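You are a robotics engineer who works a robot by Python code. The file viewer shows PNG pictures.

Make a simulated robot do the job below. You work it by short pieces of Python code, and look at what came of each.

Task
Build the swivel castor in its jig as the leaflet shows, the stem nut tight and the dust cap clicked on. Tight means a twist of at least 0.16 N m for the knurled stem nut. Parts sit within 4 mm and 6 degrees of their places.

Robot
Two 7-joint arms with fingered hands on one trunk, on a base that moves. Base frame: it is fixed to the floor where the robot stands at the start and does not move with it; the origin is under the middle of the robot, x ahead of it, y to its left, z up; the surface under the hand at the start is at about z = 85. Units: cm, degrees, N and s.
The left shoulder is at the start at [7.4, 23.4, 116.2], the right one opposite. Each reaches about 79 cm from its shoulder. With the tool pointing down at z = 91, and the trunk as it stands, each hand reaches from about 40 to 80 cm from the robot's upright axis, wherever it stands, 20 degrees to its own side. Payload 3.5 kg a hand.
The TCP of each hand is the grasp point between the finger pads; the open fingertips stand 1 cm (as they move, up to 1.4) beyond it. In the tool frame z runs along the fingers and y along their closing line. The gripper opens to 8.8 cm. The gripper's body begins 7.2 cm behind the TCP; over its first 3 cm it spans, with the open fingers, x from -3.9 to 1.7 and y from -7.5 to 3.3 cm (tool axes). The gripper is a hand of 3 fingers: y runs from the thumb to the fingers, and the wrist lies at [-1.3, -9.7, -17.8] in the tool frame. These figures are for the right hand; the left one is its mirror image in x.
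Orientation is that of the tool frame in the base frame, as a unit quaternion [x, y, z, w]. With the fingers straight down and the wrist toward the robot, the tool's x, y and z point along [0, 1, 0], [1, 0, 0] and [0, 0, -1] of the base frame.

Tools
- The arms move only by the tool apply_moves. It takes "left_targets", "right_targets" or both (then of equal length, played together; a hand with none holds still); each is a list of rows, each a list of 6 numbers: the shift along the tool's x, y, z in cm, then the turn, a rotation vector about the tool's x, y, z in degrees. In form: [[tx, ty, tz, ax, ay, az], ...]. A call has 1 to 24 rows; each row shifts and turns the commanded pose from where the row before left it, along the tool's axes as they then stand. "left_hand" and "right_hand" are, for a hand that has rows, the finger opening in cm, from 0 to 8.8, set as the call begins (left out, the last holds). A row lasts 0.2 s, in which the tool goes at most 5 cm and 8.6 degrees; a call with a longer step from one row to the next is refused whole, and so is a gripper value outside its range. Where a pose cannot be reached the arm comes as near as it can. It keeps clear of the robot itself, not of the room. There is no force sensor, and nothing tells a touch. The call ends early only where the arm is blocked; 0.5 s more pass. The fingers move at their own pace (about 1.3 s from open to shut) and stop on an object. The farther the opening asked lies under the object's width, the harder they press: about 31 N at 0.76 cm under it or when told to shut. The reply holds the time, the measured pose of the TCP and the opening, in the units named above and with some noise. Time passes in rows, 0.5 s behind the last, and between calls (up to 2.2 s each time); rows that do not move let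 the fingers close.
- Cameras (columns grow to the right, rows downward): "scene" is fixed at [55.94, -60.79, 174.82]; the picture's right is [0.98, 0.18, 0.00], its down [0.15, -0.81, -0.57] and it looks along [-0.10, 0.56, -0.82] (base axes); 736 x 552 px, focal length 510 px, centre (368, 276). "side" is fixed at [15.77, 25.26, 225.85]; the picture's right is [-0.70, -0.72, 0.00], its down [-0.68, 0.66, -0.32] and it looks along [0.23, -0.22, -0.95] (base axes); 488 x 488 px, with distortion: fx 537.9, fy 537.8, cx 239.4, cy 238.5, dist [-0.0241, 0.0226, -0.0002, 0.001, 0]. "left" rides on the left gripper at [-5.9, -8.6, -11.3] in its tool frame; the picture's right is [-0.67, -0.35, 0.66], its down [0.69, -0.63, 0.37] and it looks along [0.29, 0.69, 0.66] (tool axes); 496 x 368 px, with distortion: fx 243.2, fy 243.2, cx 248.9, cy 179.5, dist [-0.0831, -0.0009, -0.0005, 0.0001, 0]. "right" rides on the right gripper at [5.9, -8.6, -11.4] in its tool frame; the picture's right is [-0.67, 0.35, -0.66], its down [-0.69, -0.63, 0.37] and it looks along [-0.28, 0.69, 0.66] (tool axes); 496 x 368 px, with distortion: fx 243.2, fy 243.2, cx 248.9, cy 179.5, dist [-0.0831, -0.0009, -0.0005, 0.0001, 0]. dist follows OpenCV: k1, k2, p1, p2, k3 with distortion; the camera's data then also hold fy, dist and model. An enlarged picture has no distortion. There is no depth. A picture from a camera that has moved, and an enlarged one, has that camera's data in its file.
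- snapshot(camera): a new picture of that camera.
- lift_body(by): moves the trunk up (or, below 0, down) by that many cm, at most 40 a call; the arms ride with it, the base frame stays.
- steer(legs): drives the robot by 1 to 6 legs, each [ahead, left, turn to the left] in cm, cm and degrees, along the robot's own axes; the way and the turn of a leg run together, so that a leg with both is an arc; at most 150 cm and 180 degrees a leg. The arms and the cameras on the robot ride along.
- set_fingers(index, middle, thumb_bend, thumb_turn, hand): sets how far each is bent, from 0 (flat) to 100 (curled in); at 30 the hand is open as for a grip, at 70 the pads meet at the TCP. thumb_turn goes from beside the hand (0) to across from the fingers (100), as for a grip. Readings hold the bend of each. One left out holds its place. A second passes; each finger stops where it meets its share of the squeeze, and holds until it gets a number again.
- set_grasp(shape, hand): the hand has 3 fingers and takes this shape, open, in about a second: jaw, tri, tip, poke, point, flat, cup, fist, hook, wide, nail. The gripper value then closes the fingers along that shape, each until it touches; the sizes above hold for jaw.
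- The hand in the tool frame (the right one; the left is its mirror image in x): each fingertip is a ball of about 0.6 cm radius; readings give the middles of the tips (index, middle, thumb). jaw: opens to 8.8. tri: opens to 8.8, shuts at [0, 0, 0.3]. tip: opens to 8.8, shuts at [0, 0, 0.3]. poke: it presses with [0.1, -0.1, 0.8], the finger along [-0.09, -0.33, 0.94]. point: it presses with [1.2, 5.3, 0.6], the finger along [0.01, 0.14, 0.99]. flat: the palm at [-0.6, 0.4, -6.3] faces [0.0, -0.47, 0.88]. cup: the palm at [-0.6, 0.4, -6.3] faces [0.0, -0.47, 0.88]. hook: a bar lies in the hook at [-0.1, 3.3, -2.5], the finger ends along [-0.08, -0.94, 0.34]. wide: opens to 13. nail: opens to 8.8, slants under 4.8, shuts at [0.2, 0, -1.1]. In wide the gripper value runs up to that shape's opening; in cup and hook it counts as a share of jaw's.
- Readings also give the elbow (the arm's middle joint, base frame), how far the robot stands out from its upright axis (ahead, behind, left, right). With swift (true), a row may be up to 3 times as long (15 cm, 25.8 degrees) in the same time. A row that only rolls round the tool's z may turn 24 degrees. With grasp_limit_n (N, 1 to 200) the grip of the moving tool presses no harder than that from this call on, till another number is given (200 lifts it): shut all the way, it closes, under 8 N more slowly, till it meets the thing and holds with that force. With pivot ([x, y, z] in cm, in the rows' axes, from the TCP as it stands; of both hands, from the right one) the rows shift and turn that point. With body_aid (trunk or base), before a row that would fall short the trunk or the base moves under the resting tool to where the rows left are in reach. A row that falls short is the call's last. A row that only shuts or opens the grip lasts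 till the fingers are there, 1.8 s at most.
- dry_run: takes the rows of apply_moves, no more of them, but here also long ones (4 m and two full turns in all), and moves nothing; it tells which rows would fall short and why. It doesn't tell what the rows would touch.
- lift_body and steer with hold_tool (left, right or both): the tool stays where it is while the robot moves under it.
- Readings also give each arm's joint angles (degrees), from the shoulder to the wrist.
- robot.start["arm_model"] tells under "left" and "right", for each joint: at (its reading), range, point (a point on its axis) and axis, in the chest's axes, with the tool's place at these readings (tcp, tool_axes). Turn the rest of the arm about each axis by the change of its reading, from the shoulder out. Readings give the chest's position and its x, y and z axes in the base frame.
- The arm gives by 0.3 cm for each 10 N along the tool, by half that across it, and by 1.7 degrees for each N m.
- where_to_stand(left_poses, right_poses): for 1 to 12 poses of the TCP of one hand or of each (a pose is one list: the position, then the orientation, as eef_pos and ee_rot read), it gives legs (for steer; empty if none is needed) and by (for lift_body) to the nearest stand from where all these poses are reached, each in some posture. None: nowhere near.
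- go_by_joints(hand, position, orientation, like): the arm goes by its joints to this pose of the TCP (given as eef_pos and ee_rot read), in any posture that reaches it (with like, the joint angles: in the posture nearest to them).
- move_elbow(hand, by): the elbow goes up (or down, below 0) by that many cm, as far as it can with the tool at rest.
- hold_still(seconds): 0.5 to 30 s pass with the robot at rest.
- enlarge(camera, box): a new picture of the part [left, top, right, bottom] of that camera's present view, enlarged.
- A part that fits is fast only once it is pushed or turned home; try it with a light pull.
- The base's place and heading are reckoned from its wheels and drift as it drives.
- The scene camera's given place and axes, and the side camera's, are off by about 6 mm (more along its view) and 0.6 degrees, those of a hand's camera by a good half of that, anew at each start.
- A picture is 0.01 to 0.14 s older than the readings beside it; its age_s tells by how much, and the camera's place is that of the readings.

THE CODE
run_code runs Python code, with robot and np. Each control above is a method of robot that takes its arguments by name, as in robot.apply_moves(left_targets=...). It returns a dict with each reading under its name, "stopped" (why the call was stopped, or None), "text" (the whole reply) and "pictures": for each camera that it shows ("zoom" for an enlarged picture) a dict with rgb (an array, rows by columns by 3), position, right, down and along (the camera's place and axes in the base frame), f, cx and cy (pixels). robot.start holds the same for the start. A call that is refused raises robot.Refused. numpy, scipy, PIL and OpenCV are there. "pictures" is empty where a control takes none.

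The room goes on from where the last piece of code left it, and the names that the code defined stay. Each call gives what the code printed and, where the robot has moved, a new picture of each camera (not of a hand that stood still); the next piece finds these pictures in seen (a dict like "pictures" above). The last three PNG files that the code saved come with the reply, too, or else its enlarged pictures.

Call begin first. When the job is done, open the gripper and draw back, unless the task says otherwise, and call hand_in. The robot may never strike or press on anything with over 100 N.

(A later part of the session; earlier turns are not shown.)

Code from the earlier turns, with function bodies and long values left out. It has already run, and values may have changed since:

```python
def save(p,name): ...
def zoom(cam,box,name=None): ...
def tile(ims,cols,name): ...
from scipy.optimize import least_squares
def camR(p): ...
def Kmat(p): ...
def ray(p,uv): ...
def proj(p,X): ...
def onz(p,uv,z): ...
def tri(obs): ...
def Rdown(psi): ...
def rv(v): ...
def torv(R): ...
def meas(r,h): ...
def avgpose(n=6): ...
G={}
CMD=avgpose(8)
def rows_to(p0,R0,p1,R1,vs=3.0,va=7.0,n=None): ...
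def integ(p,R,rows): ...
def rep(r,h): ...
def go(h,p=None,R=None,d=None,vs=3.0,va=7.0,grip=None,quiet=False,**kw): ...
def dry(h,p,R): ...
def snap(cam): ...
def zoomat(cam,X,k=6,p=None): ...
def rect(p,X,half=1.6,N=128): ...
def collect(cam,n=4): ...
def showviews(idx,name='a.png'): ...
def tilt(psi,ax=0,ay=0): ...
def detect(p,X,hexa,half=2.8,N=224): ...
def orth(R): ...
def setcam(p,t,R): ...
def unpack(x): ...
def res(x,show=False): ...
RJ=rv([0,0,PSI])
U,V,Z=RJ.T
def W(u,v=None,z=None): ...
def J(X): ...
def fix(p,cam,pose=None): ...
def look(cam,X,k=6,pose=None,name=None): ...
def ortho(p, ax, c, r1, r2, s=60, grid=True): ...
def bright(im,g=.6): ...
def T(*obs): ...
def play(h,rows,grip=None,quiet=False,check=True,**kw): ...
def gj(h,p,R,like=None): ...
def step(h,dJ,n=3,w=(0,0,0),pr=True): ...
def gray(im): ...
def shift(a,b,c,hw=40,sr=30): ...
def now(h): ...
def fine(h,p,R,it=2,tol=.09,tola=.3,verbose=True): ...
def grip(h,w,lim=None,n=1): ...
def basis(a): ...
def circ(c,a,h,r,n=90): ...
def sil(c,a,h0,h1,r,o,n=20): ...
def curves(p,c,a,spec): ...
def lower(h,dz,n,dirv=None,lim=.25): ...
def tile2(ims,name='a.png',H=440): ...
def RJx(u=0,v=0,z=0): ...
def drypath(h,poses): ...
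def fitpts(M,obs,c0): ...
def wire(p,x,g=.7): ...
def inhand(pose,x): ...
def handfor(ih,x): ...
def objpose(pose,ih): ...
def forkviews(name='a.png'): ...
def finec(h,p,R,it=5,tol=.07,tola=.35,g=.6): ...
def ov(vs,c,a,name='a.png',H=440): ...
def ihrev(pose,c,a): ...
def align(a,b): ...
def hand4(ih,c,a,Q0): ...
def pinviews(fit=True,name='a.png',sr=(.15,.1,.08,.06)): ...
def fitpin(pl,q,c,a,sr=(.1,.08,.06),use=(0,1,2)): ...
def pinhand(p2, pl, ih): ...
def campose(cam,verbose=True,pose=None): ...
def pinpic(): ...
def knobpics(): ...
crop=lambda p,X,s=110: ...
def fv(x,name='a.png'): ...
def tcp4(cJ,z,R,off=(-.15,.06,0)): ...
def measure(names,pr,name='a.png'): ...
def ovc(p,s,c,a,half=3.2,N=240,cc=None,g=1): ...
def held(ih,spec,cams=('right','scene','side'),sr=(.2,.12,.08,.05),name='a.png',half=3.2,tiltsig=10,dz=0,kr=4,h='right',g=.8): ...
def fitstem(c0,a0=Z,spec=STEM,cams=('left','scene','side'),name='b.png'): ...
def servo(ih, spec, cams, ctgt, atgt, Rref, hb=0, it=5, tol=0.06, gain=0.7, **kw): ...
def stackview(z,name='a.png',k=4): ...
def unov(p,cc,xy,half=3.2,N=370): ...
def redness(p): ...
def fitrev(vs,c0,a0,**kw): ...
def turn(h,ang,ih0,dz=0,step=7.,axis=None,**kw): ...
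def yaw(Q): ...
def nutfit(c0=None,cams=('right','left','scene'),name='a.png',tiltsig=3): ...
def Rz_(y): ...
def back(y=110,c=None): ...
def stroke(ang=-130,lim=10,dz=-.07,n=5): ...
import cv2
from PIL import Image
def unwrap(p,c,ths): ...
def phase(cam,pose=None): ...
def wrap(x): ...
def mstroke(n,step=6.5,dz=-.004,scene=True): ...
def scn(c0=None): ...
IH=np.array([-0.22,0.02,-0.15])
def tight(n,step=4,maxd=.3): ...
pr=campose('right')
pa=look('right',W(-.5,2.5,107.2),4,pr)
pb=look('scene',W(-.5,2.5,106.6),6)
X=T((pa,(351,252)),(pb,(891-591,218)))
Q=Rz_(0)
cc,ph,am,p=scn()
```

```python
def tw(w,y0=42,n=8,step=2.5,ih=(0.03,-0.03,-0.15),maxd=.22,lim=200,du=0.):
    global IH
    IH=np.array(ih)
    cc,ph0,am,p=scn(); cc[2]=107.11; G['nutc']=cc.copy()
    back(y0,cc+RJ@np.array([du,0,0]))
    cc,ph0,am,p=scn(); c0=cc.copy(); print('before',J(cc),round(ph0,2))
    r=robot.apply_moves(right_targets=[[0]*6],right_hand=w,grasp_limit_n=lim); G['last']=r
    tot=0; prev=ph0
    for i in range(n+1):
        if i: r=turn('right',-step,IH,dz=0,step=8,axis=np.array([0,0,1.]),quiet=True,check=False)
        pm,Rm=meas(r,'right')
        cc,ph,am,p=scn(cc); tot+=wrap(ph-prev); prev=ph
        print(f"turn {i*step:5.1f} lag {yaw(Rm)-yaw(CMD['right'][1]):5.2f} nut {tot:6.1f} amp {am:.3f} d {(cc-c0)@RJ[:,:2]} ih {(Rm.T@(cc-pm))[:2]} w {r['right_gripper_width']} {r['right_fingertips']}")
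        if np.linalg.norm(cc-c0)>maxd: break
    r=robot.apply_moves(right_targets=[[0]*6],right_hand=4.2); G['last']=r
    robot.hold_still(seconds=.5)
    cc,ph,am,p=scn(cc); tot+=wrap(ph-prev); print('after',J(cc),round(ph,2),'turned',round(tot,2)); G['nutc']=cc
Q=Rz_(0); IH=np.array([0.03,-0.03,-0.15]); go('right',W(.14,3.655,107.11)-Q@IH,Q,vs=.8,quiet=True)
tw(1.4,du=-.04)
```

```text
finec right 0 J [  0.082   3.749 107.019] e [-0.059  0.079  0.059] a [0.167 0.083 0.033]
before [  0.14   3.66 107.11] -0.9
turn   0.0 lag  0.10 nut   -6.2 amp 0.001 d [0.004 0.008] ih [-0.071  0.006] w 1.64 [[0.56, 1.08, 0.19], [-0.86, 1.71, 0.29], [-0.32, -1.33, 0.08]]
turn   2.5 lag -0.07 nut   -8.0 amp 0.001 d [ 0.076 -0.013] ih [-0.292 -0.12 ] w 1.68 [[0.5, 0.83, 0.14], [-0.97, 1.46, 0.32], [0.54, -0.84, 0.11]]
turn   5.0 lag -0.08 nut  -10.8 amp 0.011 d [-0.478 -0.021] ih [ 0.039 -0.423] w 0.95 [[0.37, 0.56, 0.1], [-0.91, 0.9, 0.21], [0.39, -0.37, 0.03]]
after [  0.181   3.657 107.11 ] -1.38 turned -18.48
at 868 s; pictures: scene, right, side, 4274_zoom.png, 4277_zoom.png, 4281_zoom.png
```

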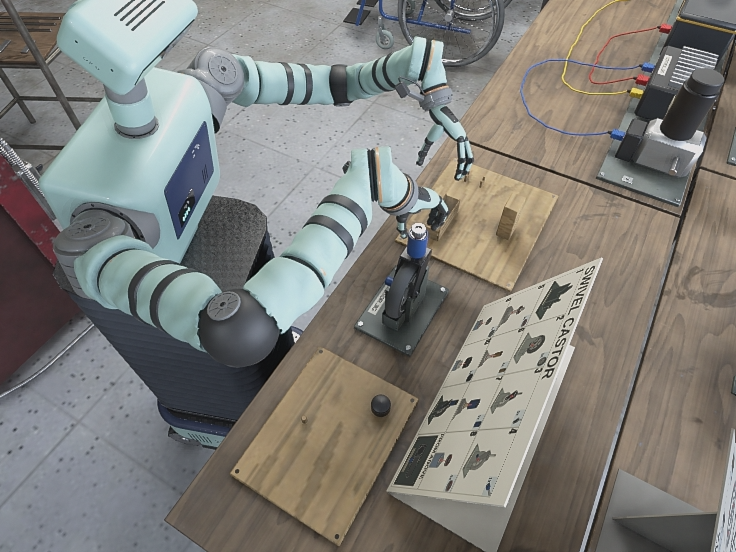

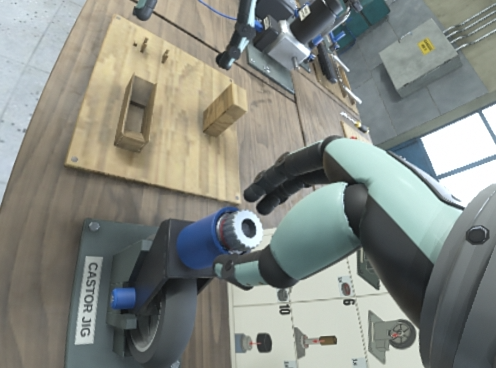

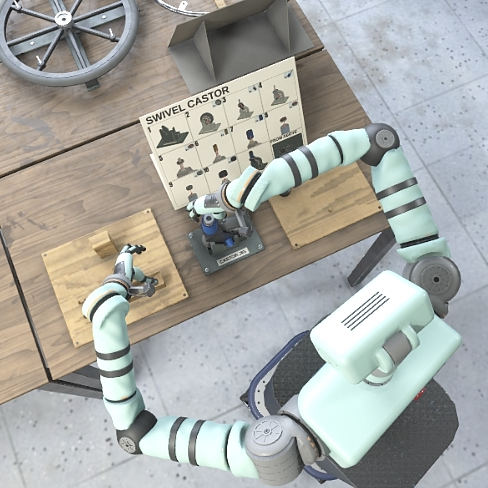

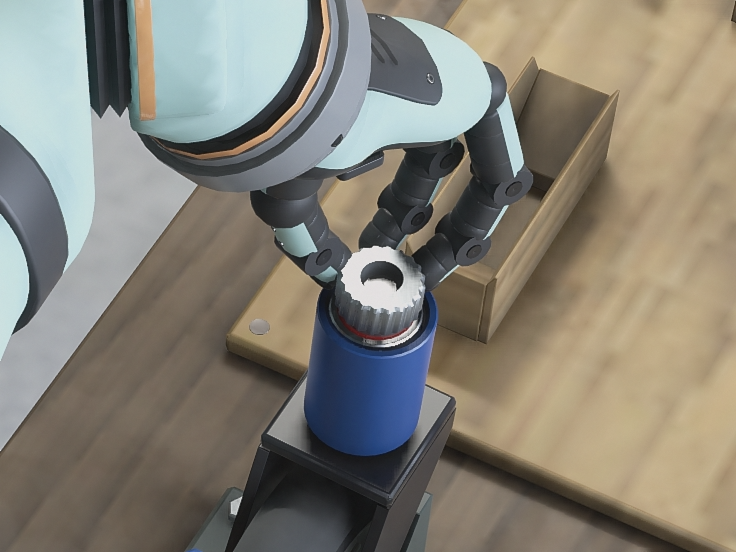

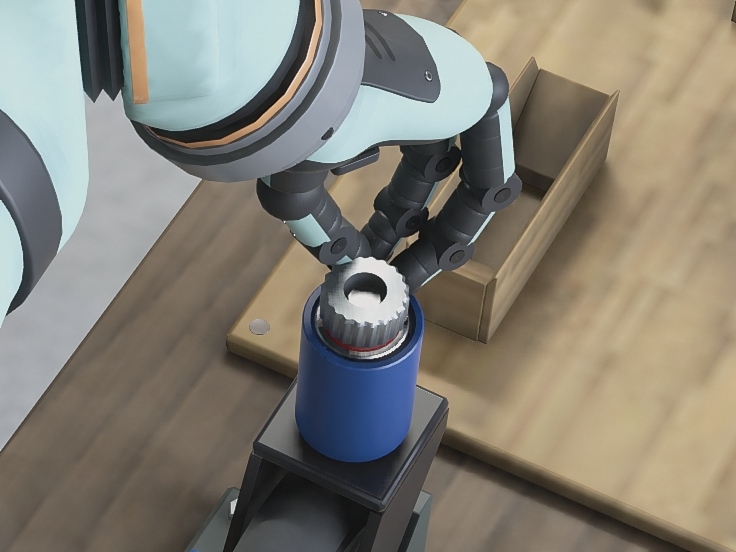

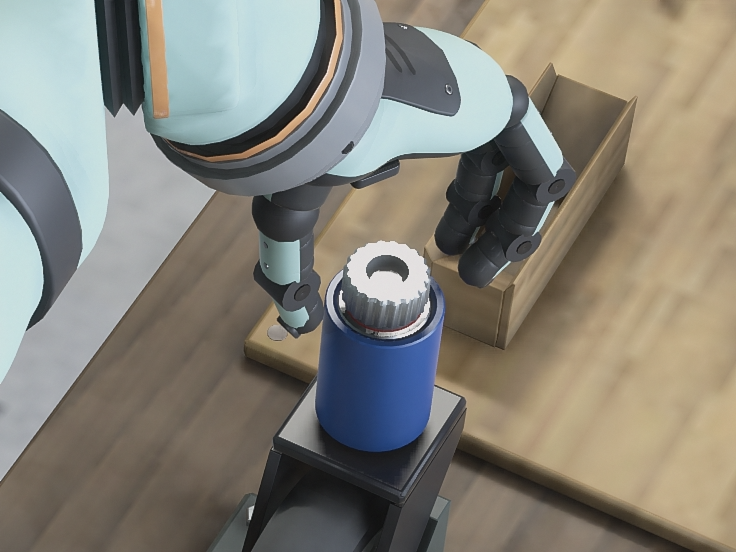

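```python
import glob,os
fs=sorted(glob.glob('*_zoom.png')+glob.glob('**/*_zoom.png',recursive=True),key=os.path.getmtime)
fs=list(dict.fromkeys(fs))
print(os.getcwd(),fs[-8:])
```

```text
/workdir/runs/start0 ['pics/2327_zoom.png', 'pics/2462_zoom.png', 'pics/4009_zoom.png', 'pics/1578_zoom.png', 'pics/2714_zoom.png', 'pics/2868_zoom.png', 'pics/2114_zoom.png', 'pics/2194_zoom.png']
at 868 s; pictures: none, as the robot has not moved
```

```python
fs=sorted(glob.glob('pics/*_zoom.png'),key=lambda s:int(os.path.basename(s).split('_')[0]))
print(fs[-8:])
ims=[np.array(Image.open(f).convert('RGB'))[130:430,230:560] for f in fs[-5:]]
Image.fromarray(np.vstack([np.hstack(ims[:3]),np.hstack(ims[3:]+[ims[0]*0])])).resize((1485,900),Image.LANCZOS).save('a.png')
```

```text
['pics/4264_zoom.png', 'pics/4265_zoom.png', 'pics/4266_zoom.png', 'pics/4268_zoom.png', 'pics/4271_zoom.png', 'pics/4274_zoom.png', 'pics/4277_zoom.png', 'pics/4281_zoom.png']
at 868 s; pictures: a.png
```

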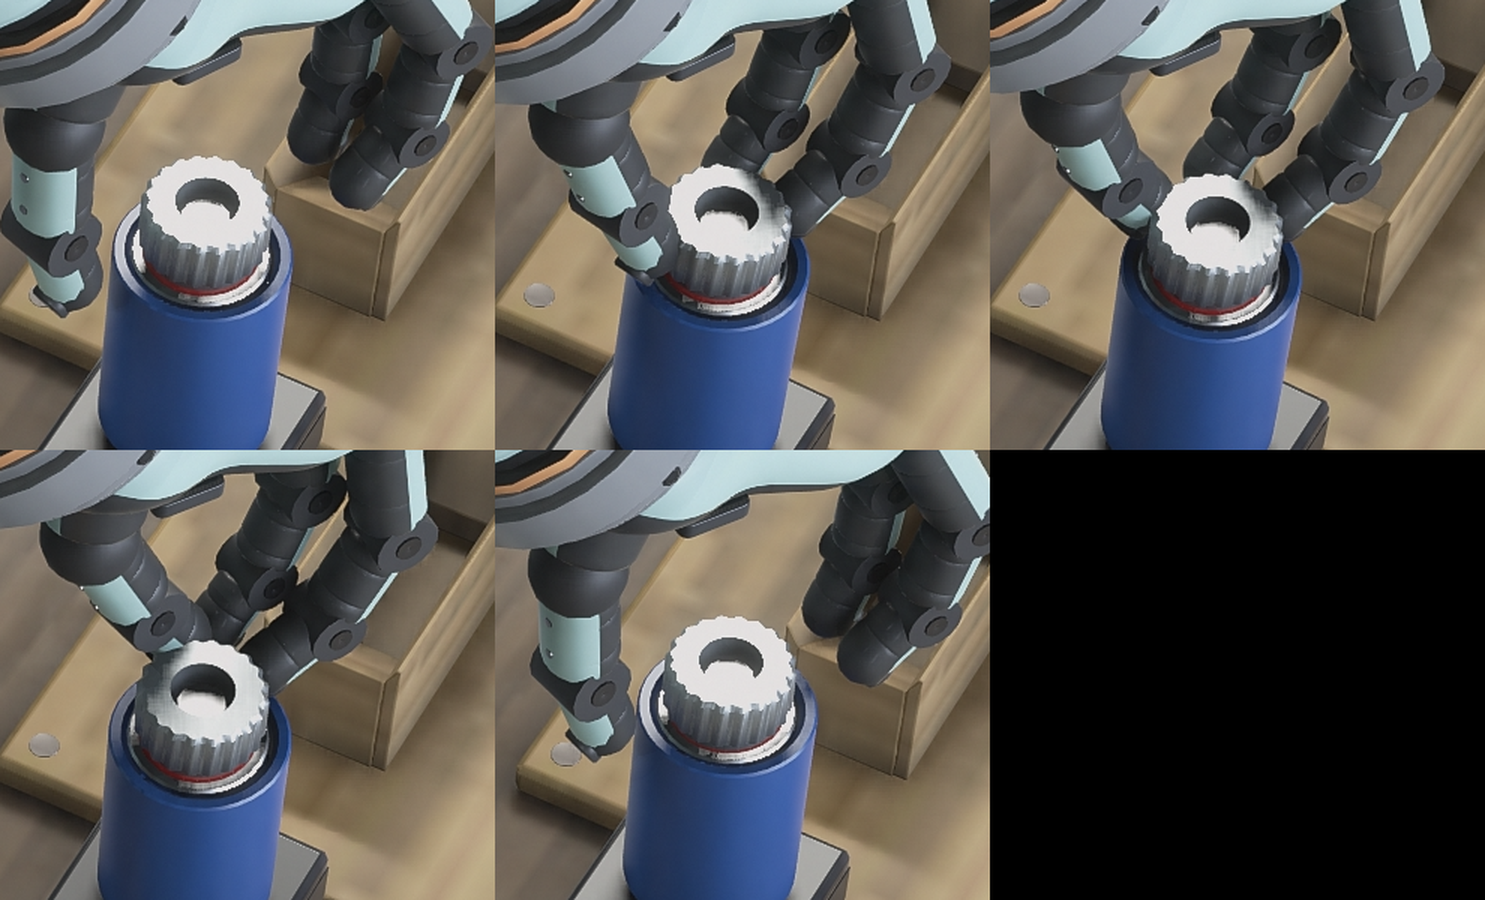

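```python
def nutimg(p,c):
    c=c.copy(); img=np.ascontiguousarray(p['rgb']).astype(np.float32)
    # coarse: template match on the nut, then outline fit
    if 'tmpl' in G:
        m=cv2.matchTemplate(img,G['tmpl'],cv2.TM_CCOEFF_NORMED); y,x=np.unravel_index(m.argmax(),m.shape); uv=np.array([x,y])+G['toff']
        so=least_squares(lambda d:proj(p,np.array([d[0],d[1],c[2]]))[0]-uv,c[:2]); c[:2]=so.x
    ths=np.radians(np.arange(0,360,.5)); rr=np.arange(.85,1.5,.01)
    for it in range(4):
        X=c[None,None]+np.stack([rr[:,None]*np.cos(ths),rr[:,None]*np.sin(ths),np.zeros((len(rr),len(ths)))],2)
        uv=proj(p,X.reshape(-1,3)).reshape(len(rr),len(ths),2).astype(np.float32)
        u=cv2.remap(img,uv[...,0],uv[...,1],cv2.INTER_LINEAR); ref=u[8:18].mean(0)
        m=1-np.clip((np.linalg.norm(u-ref[None],axis=2)-25)/70,0,1); m[:18]=1; m=np.minimum.accumulate(m,0); r=.85+m.sum(0)*.01
        A=np.stack([np.ones_like(ths),np.cos(ths),np.sin(ths),np.cos(20*ths),np.sin(20*ths)],1)
        so=least_squares(lambda x:A@x-r,[1.17,0,0,0,0],loss='cauchy',f_scale=.02); x=so.x
        c[:2]+=x[1:3]
    return c,np.degrees(np.arctan2(x[4],x[3]))/20,np.hypot(x[3],x[4])
def scn(c0=None):
    p=look('scene',W(0,3.65,106.5),6); return (*nutimg(p,W(.1,3.65,107.11) if c0 is None else c0),p)
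G.pop('tmpl',None)
cc,ph,am,p=scn(W(.18,3.657,107.11)); print(J(cc),ph,am)
uv=np.round(proj(p,cc)[0]).astype(int); G['tmpl']=p['rgb'][uv[1]-32:uv[1]+50,uv[0]-36:uv[0]+37].astype(np.float32); G['toff']=np.array([36,32])
cc,ph,am,p=scn(); print(J(cc),ph,am)
# old pictures (same box, about)
pold=look('scene',W(.14,3.66,107.11)-Z*.6,6)
for f in fs[-5:-1]:
    q=dict(pold); q['rgb']=np.array(Image.open(f).convert('RGB')); c_,ph_,am_=nutimg(q,cc); print(f,J(c_),round(ph_,2),round(am_,3))
```

```text
[  0.18    3.661 107.11 ] -1.4023581222466848 0.03486130964262353
[  0.18    3.662 107.11 ] -1.4024300430986356 0.03487593414083773
pics/4268_zoom.png [  0.139   3.661 107.11 ] -0.89 0.034
pics/4271_zoom.png [  0.675   3.698 107.11 ] -2.25 0.031
pics/4274_zoom.png [  0.767   3.433 107.11 ] -2.82 0.029
pics/4277_zoom.png [  0.481   2.736 107.11 ] -0.56 0.025
at 868 s; pictures: 4284_zoom.png, 4286_zoom.png, 4288_zoom.png
```

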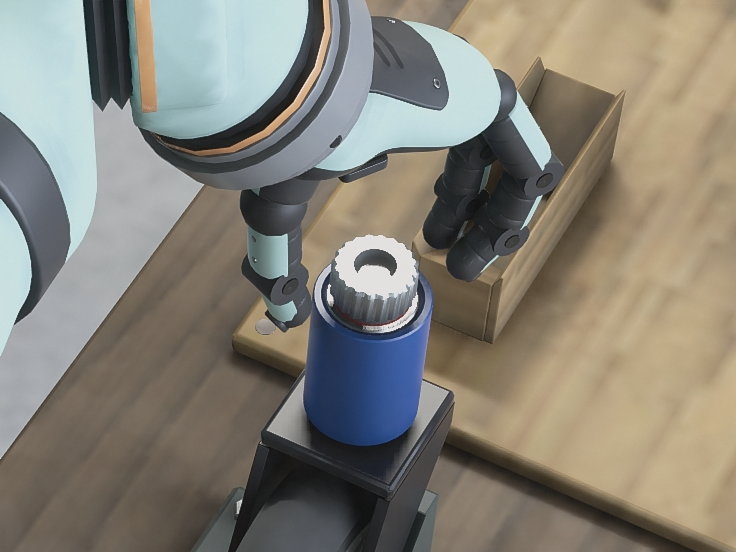

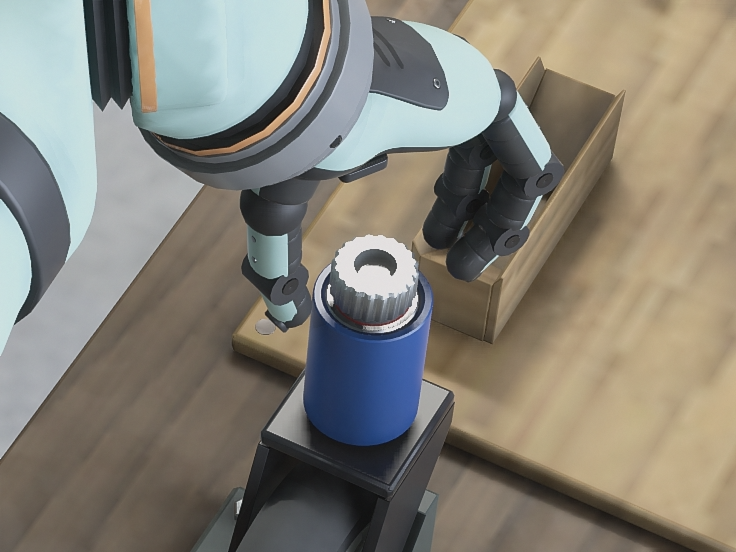

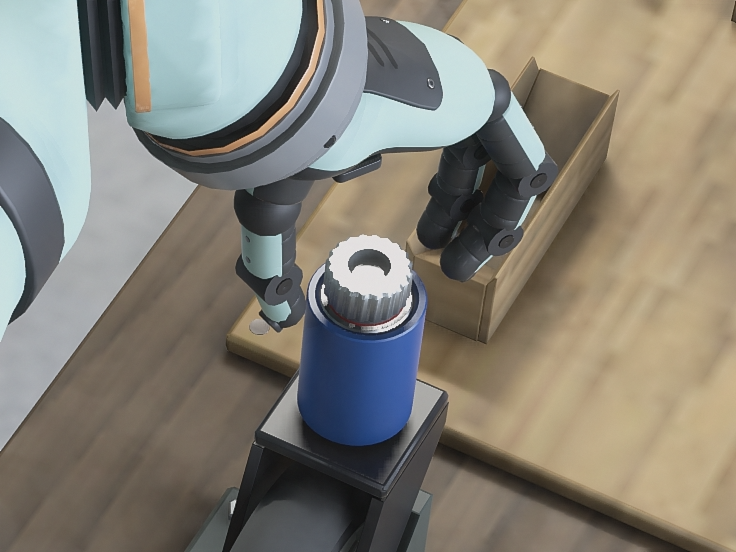

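```python
def rpic():
    P,Q=meas(G['last'],'right'); return zoom('right',[200,180,300,290]) if False else robot.enlarge(camera='right',box=[190,185,300,285])['pictures']['zoom']['rgb']
def rec(tag,c0=None):
    r=G['last']; pm,Rm=meas(r,'right'); cc,ph,am,p=scn(); im=rpic()
    print(f"{tag:>8} t {r['time']:.1f} lag {yaw(Rm)-yaw(CMD['right'][1]):5.2f} ph {ph:5.1f} {am:.3f} nut {J(cc)[:2]} ih {(Rm.T@(cc-pm))[:2]} w {r['right_gripper_width']} {r['right_fingertips']}")
    G['ims'].append(im); G['cs'].append(cc); return cc
def tiles(ims,n=4,name='a.png',sz=375):
    ims=[cv2.resize(np.ascontiguousarray(i),(sz,int(sz*i.shape[0]/i.shape[1])),interpolation=cv2.INTER_AREA) for i in ims]
    while len(ims)%n: ims.append(ims[0]*0)
    Image.fromarray(np.vstack([np.hstack(ims[i:i+n]) for i in range(0,len(ims),n)])).save(name)
def hs(t=.5): G['last']=robot.hold_still(seconds=t)
def setg(w,lim=None):
    G['last']=robot.apply_moves(right_targets=[[0]*6],right_hand=w,**({'grasp_limit_n':lim} if lim else {}))
ZZ=np.array([0,0,1.])
IH=np.array([-0.28,-0.03,-0.15]); G['nutc']=cc.copy()
back(42,W(.12,3.66,107.11))
G['ims']=[];G['cs']=[]
rec('open'); setg(0,10); rec('grip'); hs(1); rec('wait')
turn('right',-8,IH,step=8,axis=ZZ,quiet=True,check=False); rec('8')
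hs(.5); rec('wait'); hs(2); rec('wait')
turn('right',-8,IH,step=8,axis=ZZ,quiet=True,check=False); c_=rec('16')
if np.linalg.norm(c_-G['cs'][0])<.3: hs(1); rec('wait')
setg(4.2); hs(); rec('open')
tiles(G['ims'],4)
```

```text
finec right 2 J [ -0.169   3.854 106.888] e [-0.057  0.035 -0.072] a [ 0.019  0.231 -0.146]
    open t 871.5 lag -0.16 ph  -1.4 0.035 nut [0.179 3.662] ih [-0.42   0.041] w 4.24 [[0.44, 2.72, 0.31], [-0.92, 2.76, 0.3], [0.03, -2.81, 0.38]]
    grip t 873.3 lag -0.16 ph  -1.5 0.034 nut [0.171 3.659] ih [-0.413  0.064] w 1.94 [[0.41, 1.3, 0.32], [-0.9, 1.63, 0.27], [-0.04, -1.67, 0.21]]
    wait t 874.3 lag -0.16 ph  -1.3 0.034 nut [0.197 3.663] ih [-0.456  0.059] w 1.75 [[0.41, 1.3, 0.32], [-0.9, 1.63, 0.27], [-0.03, -1.6, 0.36]]
       8 t 875.0 lag -0.21 ph  -2.4 0.033 nut [0.348 3.643] ih [-0.599 -0.023] w 1.79 [[0.5, 1.27, 0.31], [-0.9, 1.63, 0.27], [-0.01, -1.62, 0.15]]
    wait t 875.5 lag  0.05 ph  -2.2 0.036 nut [0.322 3.622] ih [-0.574 -0.046] w 1.83 [[0.5, 1.27, 0.31], [-0.9, 1.63, 0.27], [-0.01, -1.62, 0.15]]
    wait t 877.5 lag  0.05 ph  -2.3 0.036 nut [0.314 3.604] ih [-0.587 -0.071] w 1.81 [[0.5, 1.27, 0.31], [-0.99, 1.63, 0.34], [-0.04, -1.61, 0.27]]
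      16 t 878.0 lag  0.15 ph  -2.5 0.035 nut [0.387 3.55 ] ih [-0.66  -0.021] w 1.77 [[0.51, 1.16, 0.42], [-0.99, 1.63, 0.34], [-0.24, -1.63, 0.29]]
    wait t 879.0 lag  0.24 ph  -2.6 0.034 nut [0.39 3.56] ih [-0.44   0.003] w 1.81 [[0.46, 1.19, 0.29], [-0.87, 1.63, 0.33], [-0.14, -1.57, 0.32]]
    open t 881.0 lag  0.24 ph  -1.1 0.036 nut [0.214 3.662] ih [-0.238 -0.1  ] w 4.21 [[0.46, 2.8, 0.27], [-0.92, 2.72, 0.27], [-0.02, -2.82, 0.29]]
at 881 s; pictures: scene, right, side, a.png
```

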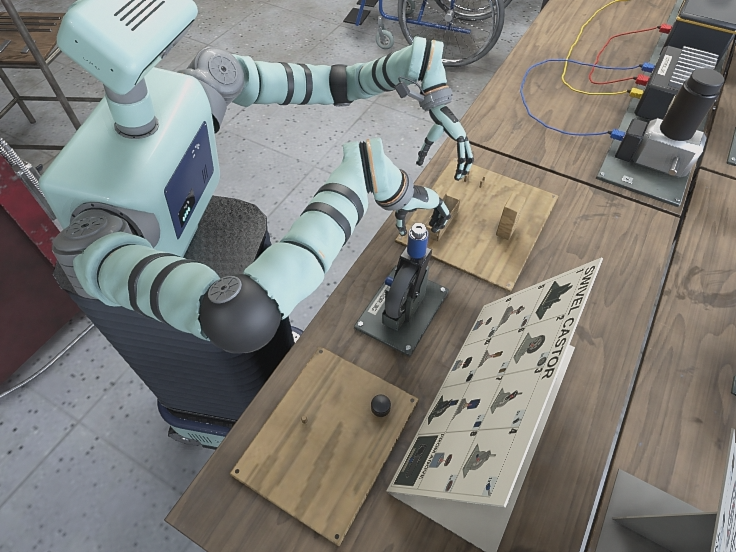

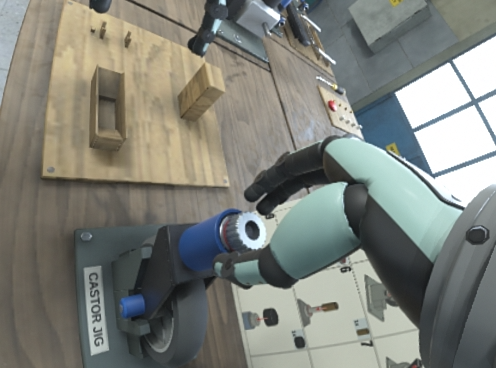

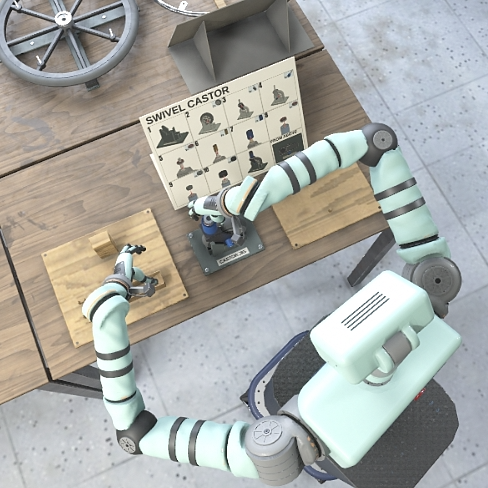

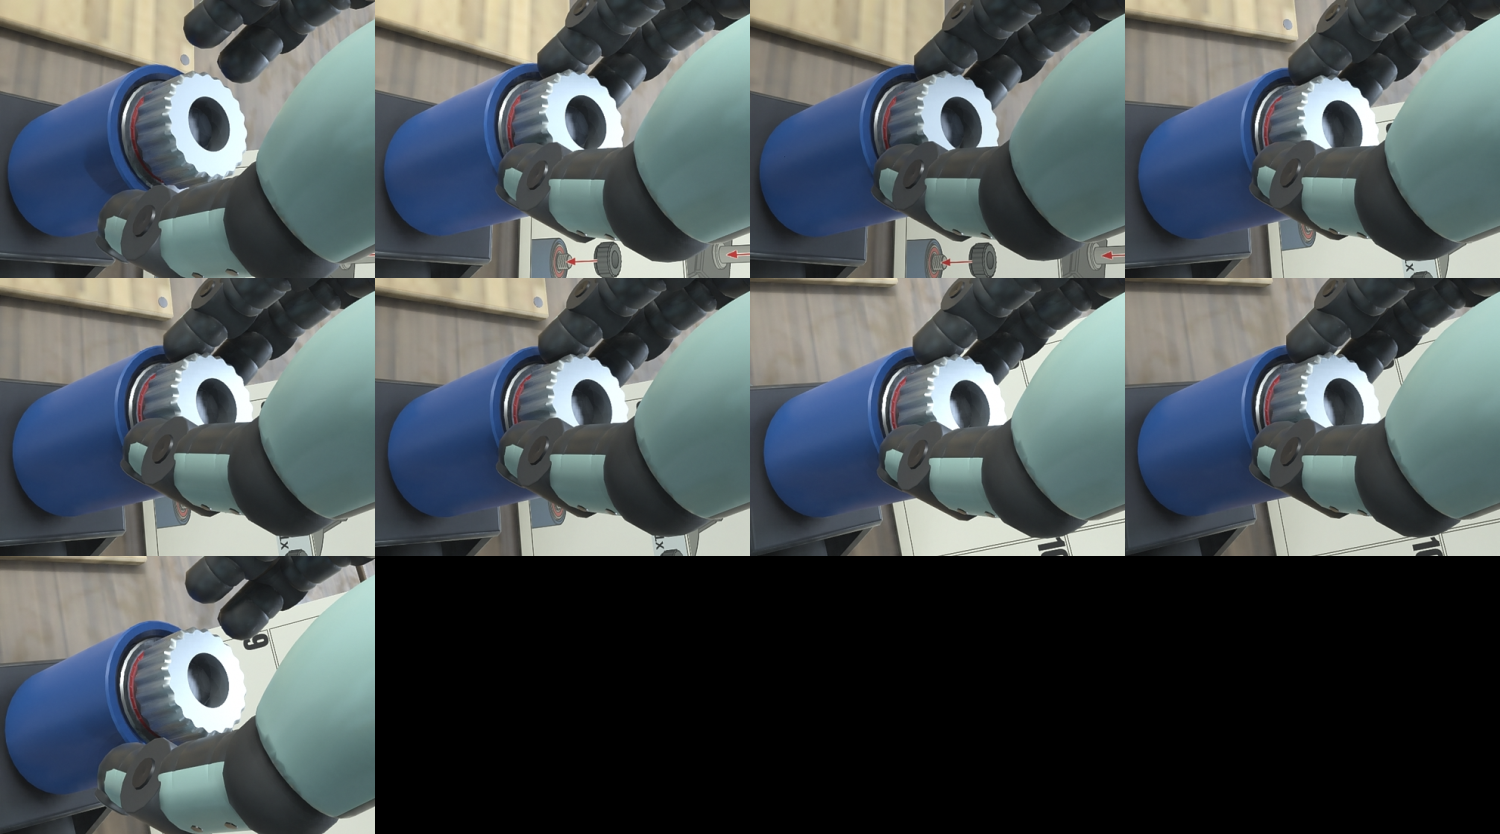

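```python
fs=sorted(glob.glob('pics/*_zoom.png'),key=lambda s:int(os.path.basename(s).split('_')[0]))
pold=look('scene',W(.025,3.655,107.17)-Z*.6,6)
ref=cv2.resize(pold['rgb'][380:,:],(92,22)).astype(float)
out=[]
for f in fs[-420:]:
    im=np.array(Image.open(f).convert('RGB'))
    if im.shape!=pold['rgb'].shape: continue
    e=np.abs(cv2.resize(im[380:,:],(92,22))-ref).mean()
    if e<12:
        q=dict(pold); q['rgb']=im; c_,ph_,am_=nutimg(q,W(0,3.65,107.13)); print(f,round(e,1),J(c_)[:2],round(ph_,2),round(am_,3))
```

```text
pics/3604_zoom.png 11.6 [-0.119  3.591] 7.57 0.033
pics/3645_zoom.png 9.2 [0.039 3.629] 7.36 0.034
pics/3695_zoom.png 9.4 [0.059 3.577] 6.04 0.035
pics/3745_zoom.png 9.3 [0.093 3.528] -8.05 0.036
pics/3802_zoom.png 5.7 [0.032 3.688] -6.02 0.034
pics/3826_zoom.png 5.7 [0.032 3.688] -6.02 0.034
pics/3890_zoom.png 9.1 [0.076 3.674] 3.92 0.034
pics/3896_zoom.png 5.8 [0.103 3.681] -2.2 0.032
pics/3902_zoom.png 3.8 [0.064 3.645] -8.18 0.035
pics/3908_zoom.png 3.1 [0.098 3.649] 3.88 0.033
pics/3914_zoom.png 3.2 [0.1   3.532] -3.51 0.034
pics/3920_zoom.png 3.1 [0.104 3.538] 8.91 0.034
pics/3926_zoom.png 3.1 [0.11  3.536] 1.95 0.035
pics/3932_zoom.png 3.3 [0.095 3.539] -4.51 0.035
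pics/3938_zoom.png 3.6 [0.062 3.587] -8.47 0.034
pics/3944_zoom.png 4.8 [-0.001  3.534] 4.93 0.034
pics/3950_zoom.png 5.0 [0.069 3.492] 1.94 0.034
pics/3956_zoom.png 5.7 [0.043 3.489] -0.6 0.034
pics/3962_zoom.png 7.4 [-0.147  3.366] -1.01 0.033
pics/3984_zoom.png 7.6 [-0.138  3.309] -0.9 0.034
pics/4013_zoom.png 6.1 [0.034 3.645] -0.99 0.033
pics/4016_zoom.png 6.1 [0.034 3.645] -0.98 0.033
pics/4018_zoom.png 6.1 [0.034 3.645] -0.98 0.032
pics/4036_zoom.png 4.0 [0.033 3.645] -1.05 0.032
pics/4040_zoom.png 3.8 [0.041 3.628] -1.16 0.035
pics/4059_zoom.png 3.8 [0.041 3.629] -1.23 0.035
pics/4066_zoom.png 3.8 [0.041 3.629] -1.23 0.035
pics/4076_zoom.png 4.0 [0.037 3.514] -1.33 0.035
pics/4086_zoom.png 6.4 [5.436 0.43 ] 5.4 0.001
pics/4105_zoom.png 6.8 [5.483 0.422] 4.7 0.001
pics/4167_zoom.png 4.4 [ 1.954 14.741] -4.79 0.001
pics/4226_zoom.png 3.8 [0.148 3.645] -0.91 0.034
pics/4228_zoom.png 8.6 [-0.006  3.558] -0.86 0.034
pics/4248_zoom.png 8.2 [0.042 3.854] -0.92 0.035
pics/4257_zoom.png 8.2 [-0.008  3.558] -0.88 0.034
pics/4268_zoom.png 8.0 [-0.008  3.558] -0.86 0.034
pics/4271_zoom.png 5.9 [0.529 3.595] -2.21 0.031
pics/4274_zoom.png 6.2 [0.62 3.33] -2.8 0.029
pics/4277_zoom.png 8.1 [0.334 2.633] -0.57 0.026
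pics/4281_zoom.png 10.4 [0.598 3.612] -1.45 0.035
pics/4284_zoom.png 1.7 [0.186 3.645] -1.4 0.035
pics/4286_zoom.png 1.7 [0.186 3.645] -1.4 0.035
pics/4288_zoom.png 7.3 [0.033 3.558] -1.35 0.035
pics/4313_zoom.png 1.9 [0.185 3.646] -1.4 0.035
pics/4317_zoom.png 1.7 [0.177 3.643] -1.47 0.034
pics/4321_zoom.png 1.5 [0.203 3.647] -1.32 0.034
pics/4325_zoom.png 2.2 [0.354 3.627] -2.42 0.033
pics/4329_zoom.png 1.9 [0.328 3.606] -2.23 0.036
pics/4333_zoom.png 1.9 [0.32  3.588] -2.33 0.036
pics/4337_zoom.png 2.3 [0.394 3.534] -2.48 0.035
pics/4341_zoom.png 2.4 [0.396 3.544] -2.64 0.034
pics/4346_zoom.png 0.6 [0.22  3.645] -1.09 0.036
at 881 s; pictures: 4350_zoom.png
```

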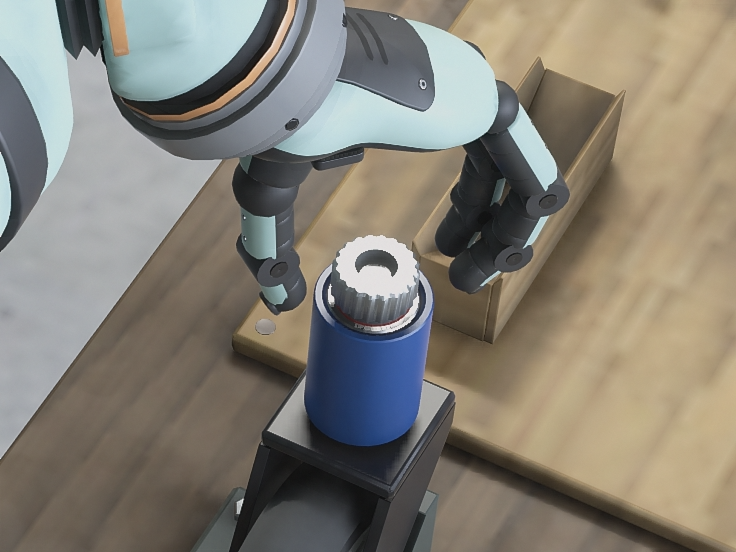

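```python
IH=np.array([-0.25,-0.03,0.12]); cc,ph,am,p=scn()
back(42,W(.17,3.64,107.11))
# take up the arm's slack downward first, in free air
go('right',d=[0,0,.4],quiet=True,check=False)
for i in range(4):
    go('right',d=[0,0,-.1],quiet=True,check=False); pc=campose('right',False,meas(G['last'],'right'))[0]; print('free lag',round(pc[2]-CMD['right'][0][2],3))
G['ims']=[];G['cs']=[]
setg(0,10); rec('grip')
for i in range(12):
    go('right',d=[0,0,-.1],quiet=True,check=False); pc=campose('right',False,meas(G['last'],'right'))[0]
    print('cmd',round(CMD['right'][0][2],2),'z',round(pc[2],3),'lag',round(pc[2]-CMD['right'][0][2],3),G['last']['right_gripper_width'],G['last']['right_fingertips'])
    if i%2: G['ims'].append(rpic())
    if pc[2]<106.72 or pc[2]-CMD['right'][0][2]>.7: break
hs(2); pc=campose('right',False)[0]; print('after wait lag',round(pc[2]-CMD['right'][0][2],3)); rec('end')
go('right',d=[0,0,pc[2]-CMD['right'][0][2]],quiet=True,check=False)
setg(4.2); hs(); rec('open'); tiles(G['ims'],4)
```

```text
finec right 1 J [ -0.076   3.814 107.157] e [-0.04   0.029 -0.073] a [-0.065 -0.235 -0.011]
free lag -0.017
free lag 0.04
free lag 0.037
free lag 0.111
    grip t 887.9 lag  0.10 ph  -1.3 0.032 nut [0.199 3.656] ih [-0.361 -0.058] w 1.94 [[0.49, 1.37, 0.35], [-0.93, 1.6, 0.35], [0.03, -1.73, 0.2]]
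cmd 107.13 z 107.241 lag 0.111 1.89 [[0.49, 1.37, 0.35], [-0.98, 1.44, 0.24], [0.03, -1.73, 0.2]]
cmd 107.03 z 107.199 lag 0.169 1.92 [[0.47, 1.23, 0.31], [-0.86, 1.46, 0.29], [0.03, -1.73, 0.2]]
cmd 106.93 z 107.175 lag 0.245 1.87 [[0.47, 1.23, 0.31], [-0.86, 1.46, 0.29], [0.03, -1.73, 0.2]]
cmd 106.83 z 107.182 lag 0.352 1.87 [[0.47, 1.23, 0.31], [-0.86, 1.46, 0.29], [0.05, -1.55, 0.16]]
cmd 106.73 z 107.182 lag 0.452 1.87 [[0.47, 1.23, 0.31], [-0.86, 1.46, 0.29], [0.05, -1.55, 0.16]]
cmd 106.63 z 107.175 lag 0.545 1.88 [[0.61, 1.29, 0.26], [-0.86, 1.46, 0.29], [0.05, -1.55, 0.16]]
cmd 106.53 z 107.14 lag 0.61 1.88 [[0.61, 1.29, 0.26], [-0.86, 1.46, 0.29], [0.05, -1.55, 0.16]]
cmd 106.43 z 106.953 lag 0.523 1.88 [[0.61, 1.29, 0.26], [-0.86, 1.46, 0.29], [0.05, -1.55, 0.16]]
cmd 106.33 z 106.881 lag 0.551 1.89 [[0.61, 1.29, 0.26], [-0.86, 1.46, 0.29], [0.05, -1.55, 0.16]]
cmd 106.23 z 106.775 lag 0.545 1.89 [[0.61, 1.29, 0.26], [-0.86, 1.46, 0.29], [-0.03, -1.66, 0.21]]
cmd 106.13 z 106.753 lag 0.623 1.89 [[0.61, 1.29, 0.26], [-0.86, 1.46, 0.29], [-0.03, -1.66, 0.21]]
cmd 106.03 z 106.725 lag 0.695 1.88 [[0.61, 1.29, 0.26], [-0.86, 1.46, 0.29], [-0.03, -1.66, 0.21]]
after wait lag 0.722
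     end t 895.8 lag  0.10 ph  -1.2 0.033 nut [0.193 3.665] ih [-0.286  0.035] w 1.88 [[0.61, 1.29, 0.26], [-0.86, 1.46, 0.29], [-0.03, -1.66, 0.21]]
    open t 898.2 lag -0.01 ph  -1.2 0.034 nut [0.209 3.661] ih [-0.326 -0.04 ] w 4.15 [[0.51, 2.67, 0.44], [-1.04, 2.7, 0.38], [0.02, -2.78, 0.12]]
at 898 s; pictures: scene, right, side, a.png
```

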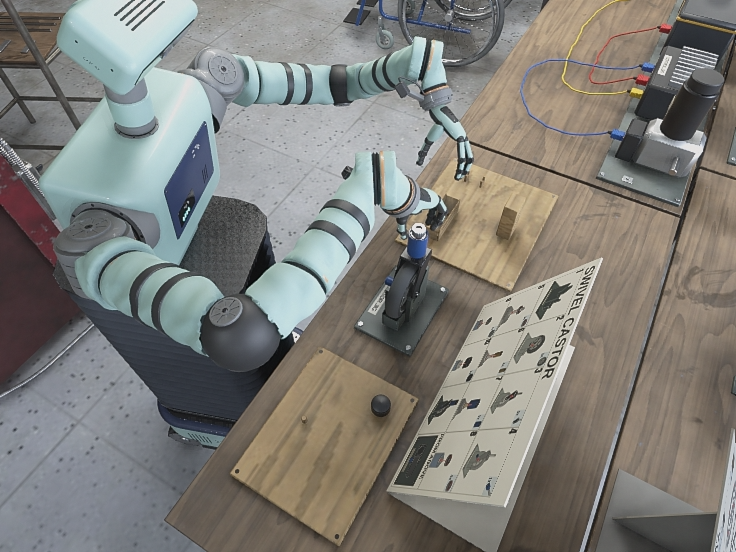

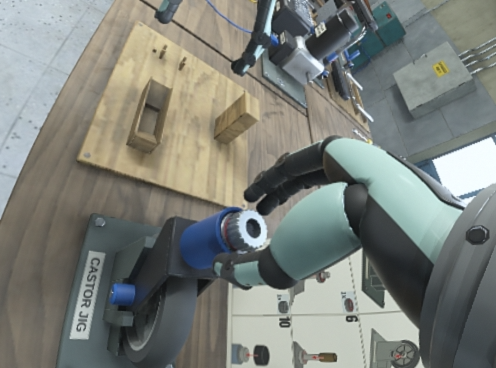

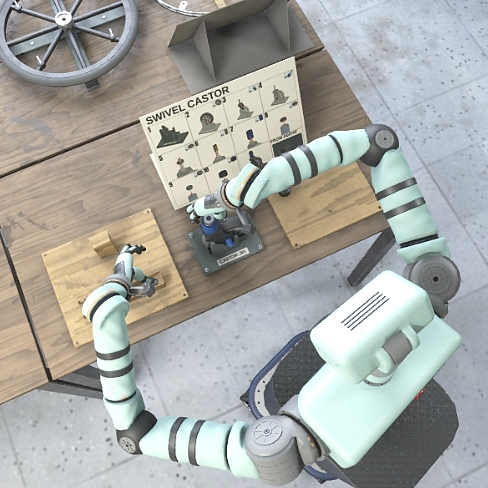

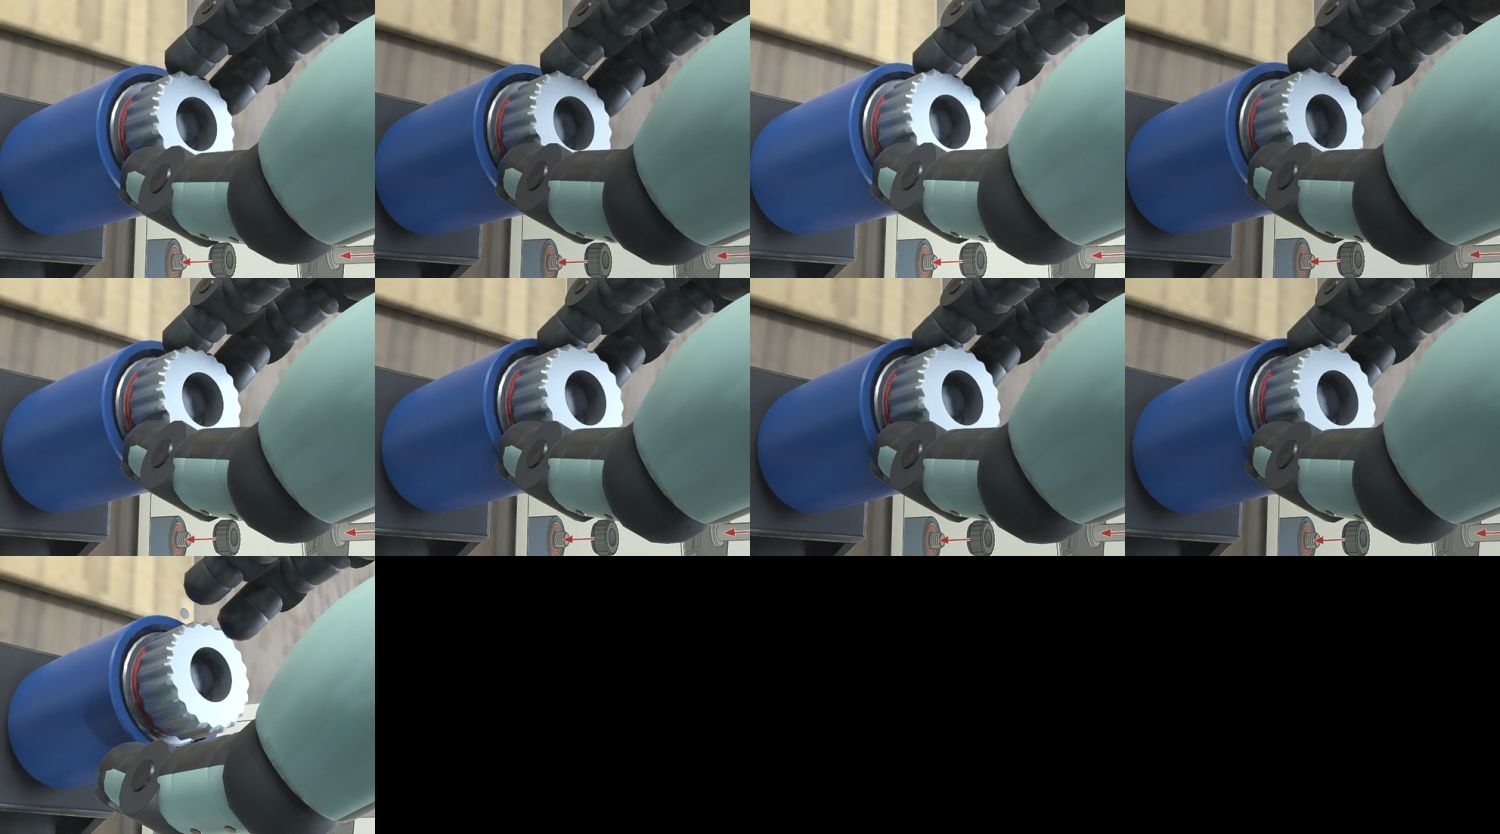

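```python
al=sorted(glob.glob('pics/*.png'),key=lambda s:int(os.path.basename(s).split('_')[0]))
num=lambda s:int(os.path.basename(s).split('_')[0])
sel=[f for f in al if 3915<=num(f)<=3965]; print([os.path.basename(f) for f in sel])
sel2=[f for f in al if (4036<=num(f)<=4090 or 4266<=num(f)<=4280) and 'right' in f]; print([os.path.basename(f) for f in sel2])
```

```text
['3917_right.png', '3918_zoom.png', '3919_scene.png', '3920_zoom.png', '3923_right.png', '3924_zoom.png', '3925_scene.png', '3926_zoom.png', '3929_right.png', '3930_zoom.png', '3931_scene.png', '3932_zoom.png', '3935_right.png', '3936_zoom.png', '3937_scene.png', '3938_zoom.png', '3941_right.png', '3942_zoom.png', '3943_scene.png', '3944_zoom.png', '3947_right.png', '3948_zoom.png', '3949_scene.png', '3950_zoom.png', '3953_right.png', '3954_zoom.png', '3955_scene.png', '3956_zoom.png', '3959_right.png', '3960_zoom.png', '3961_scene.png', '3962_zoom.png', '3963_side.png', '3963_left.png', '3963_scene.png', '3963_right.png', '3965_right.png']
['4042_right.png', '4060_right.png', '4064_right.png', '4070_right.png', '4080_right.png', '4088_right.png']
at 898 s; pictures: none, as the robot has not moved
```

```python
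ims=[]
for n in [3923,3929,3935,3941,3947,3953,3959,3963,4042,4060,4070,4080]:
    im=np.array(Image.open(f'pics/{n}_right.png').convert('RGB'))[195:275,205:285]
    im=cv2.resize(bright(im,.6),None,fx=4.65,fy=4.65,interpolation=cv2.INTER_CUBIC).copy()
    for x in range(0,372,62): cv2.line(im,(x,0),(x,371),(0,255,0),1); cv2.line(im,(0,x),(371,x),(0,255,0),1)
    cv2.putText(im,str(n),(5,20),0,.6,(255,255,0),2); ims.append(im)
tiles(ims,4,sz=372)
```

```text
at 898 s; pictures: a.png
```

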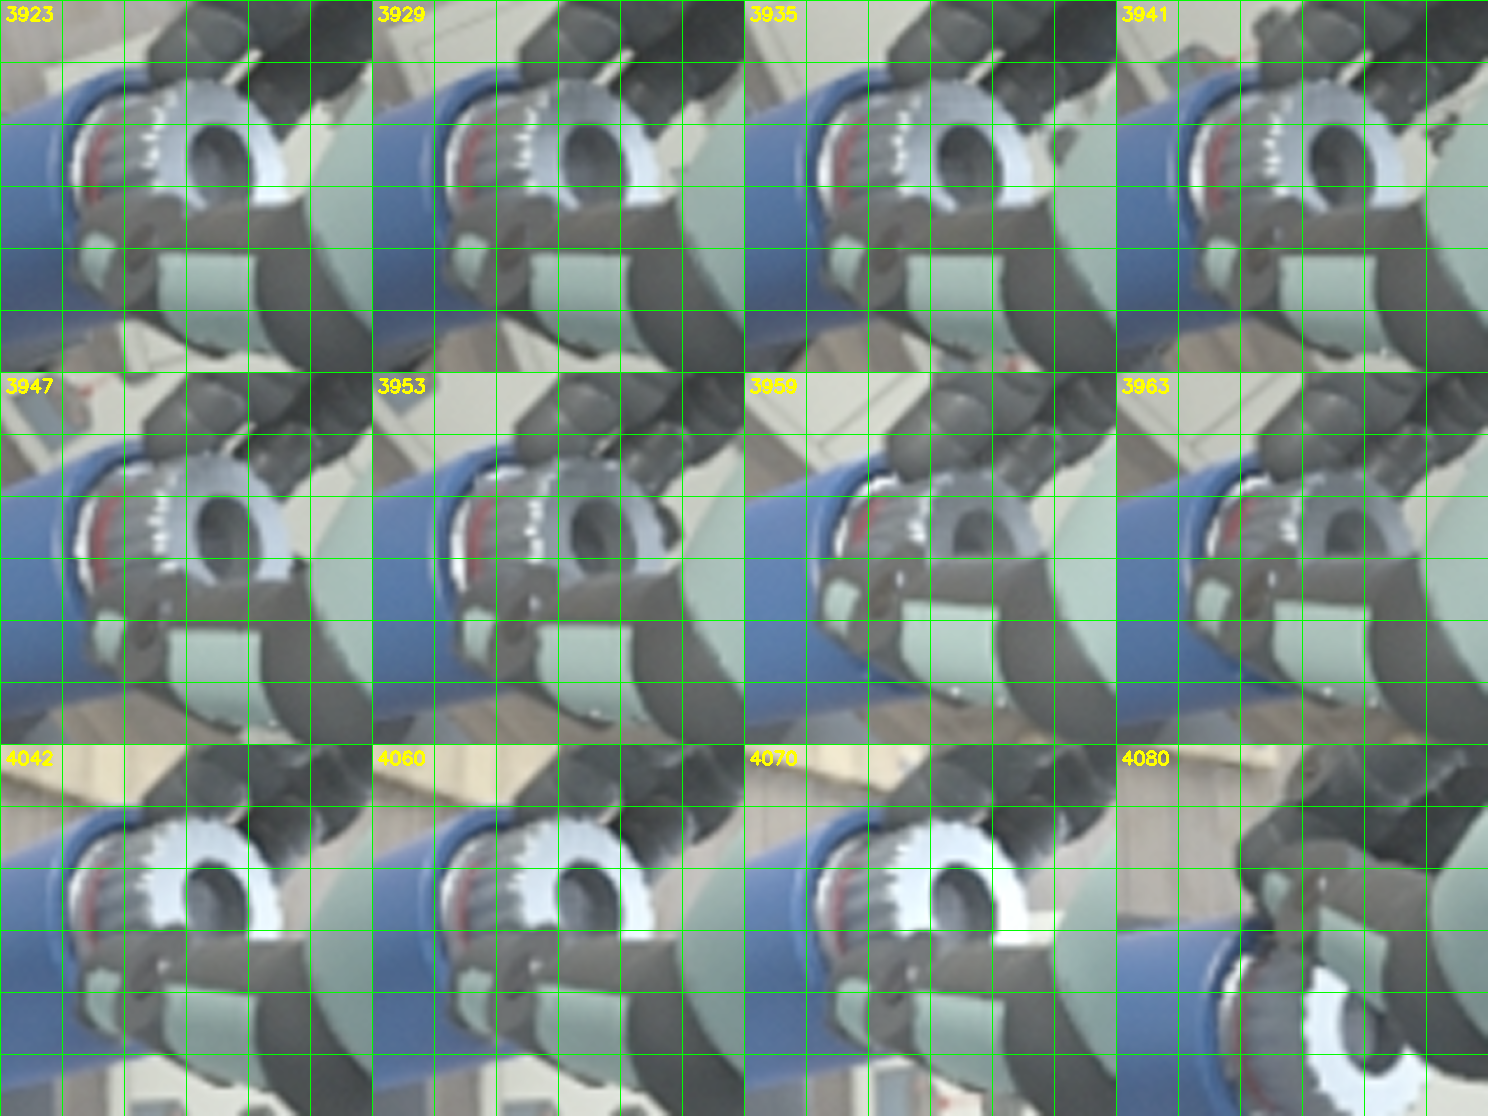

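```python
go('right',d=[0,0,8],vs=1.5,quiet=True)
ims=[]
for sh in ['tip','tri','nail','jaw']:
    r=robot.set_grasp(shape=sh,hand='right'); G['last']=r; print(sh,'open',r['right_fingertips'],r['right_bend'],r['right_gripper_width'])
    for w in (4.2,2.2):
        setg(w); hs(); r=G['last']; print('   ',w,r['right_fingertips'],r['right_bend'],r['right_gripper_width'])
    pm,Rm=meas(r,'right')
    ims+=[look('scene',pm+Z*2,5)['rgb'],look('left',pm+Z*2,2.5)['rgb']]
ims=[cv2.resize(np.ascontiguousarray(i),(500,375)) for i in ims]
tiles(ims,4)
```

```text
tip open [[0.02, 4.55, 0.3], [-0.82, -0.29, -3.83], [-0.02, -5.01, 0.04]] [32.0, 92.0, 33.0, 98.0] 7.98
    4.2 [[0.02, 2.61, 0.34], [-0.77, -0.27, -3.97], [0.03, -2.8, 0.27]] [51.0, 93.0, 51.0, 100.0] 4.1
    2.2 [[-0.06, 1.68, 0.27], [-0.67, -0.28, -3.87], [0.06, -1.86, 0.37]] [59.0, 93.0, 61.0, 100.0] 2.25
tri open [[0.59, 4.61, 0.27], [-0.83, 4.24, 0.35], [-0.04, -4.84, 0.19]] [32.0, 36.0, 34.0, 98.0] 7.93
    4.2 [[0.7, 2.75, 0.35], [-0.79, 2.65, 0.42], [0.01, -2.79, 0.16]] [51.0, 51.0, 51.0, 100.0] 4.21
    2.2 [[0.63, 1.62, 0.27], [-0.68, 1.7, 0.26], [0.0, -1.88, 0.3]] [60.0, 60.0, 60.0, 100.0] 2.23
nail open [[0.07, 4.85, 0.25], [-0.82, -0.3, -3.59], [0.01, -4.86, 0.19]] [31.0, 90.0, 33.0, 97.0] 8.35
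    4.2 [[0.0, 2.68, -1.08], [-0.65, -0.31, -3.99], [0.06, -2.78, -1.2]] [58.0, 93.0, 38.0, 100.0] 4.32
    2.2 [[0.27, 1.73, -1.14], [-0.74, -0.32, -3.94], [0.24, -1.71, -1.16]] [71.0, 93.0, 50.0, 100.0] 2.16
jaw open [[0.37, 4.96, 0.2], [-0.85, 4.31, 0.38], [0.15, -4.74, 0.19]] [30.0, 36.0, 35.0, 98.0] 7.95
    4.2 [[0.47, 2.72, 0.35], [-0.94, 2.86, 0.42], [-0.06, -2.74, 0.41]] [50.0, 50.0, 51.0, 100.0] 4.27
    2.2 [[0.59, 1.56, 0.35], [-0.97, 1.67, 0.28], [0.03, -1.83, 0.27]] [60.0, 60.0, 60.0, 100.0] 2.14
at 919 s; pictures: scene, right, side, a.png
```

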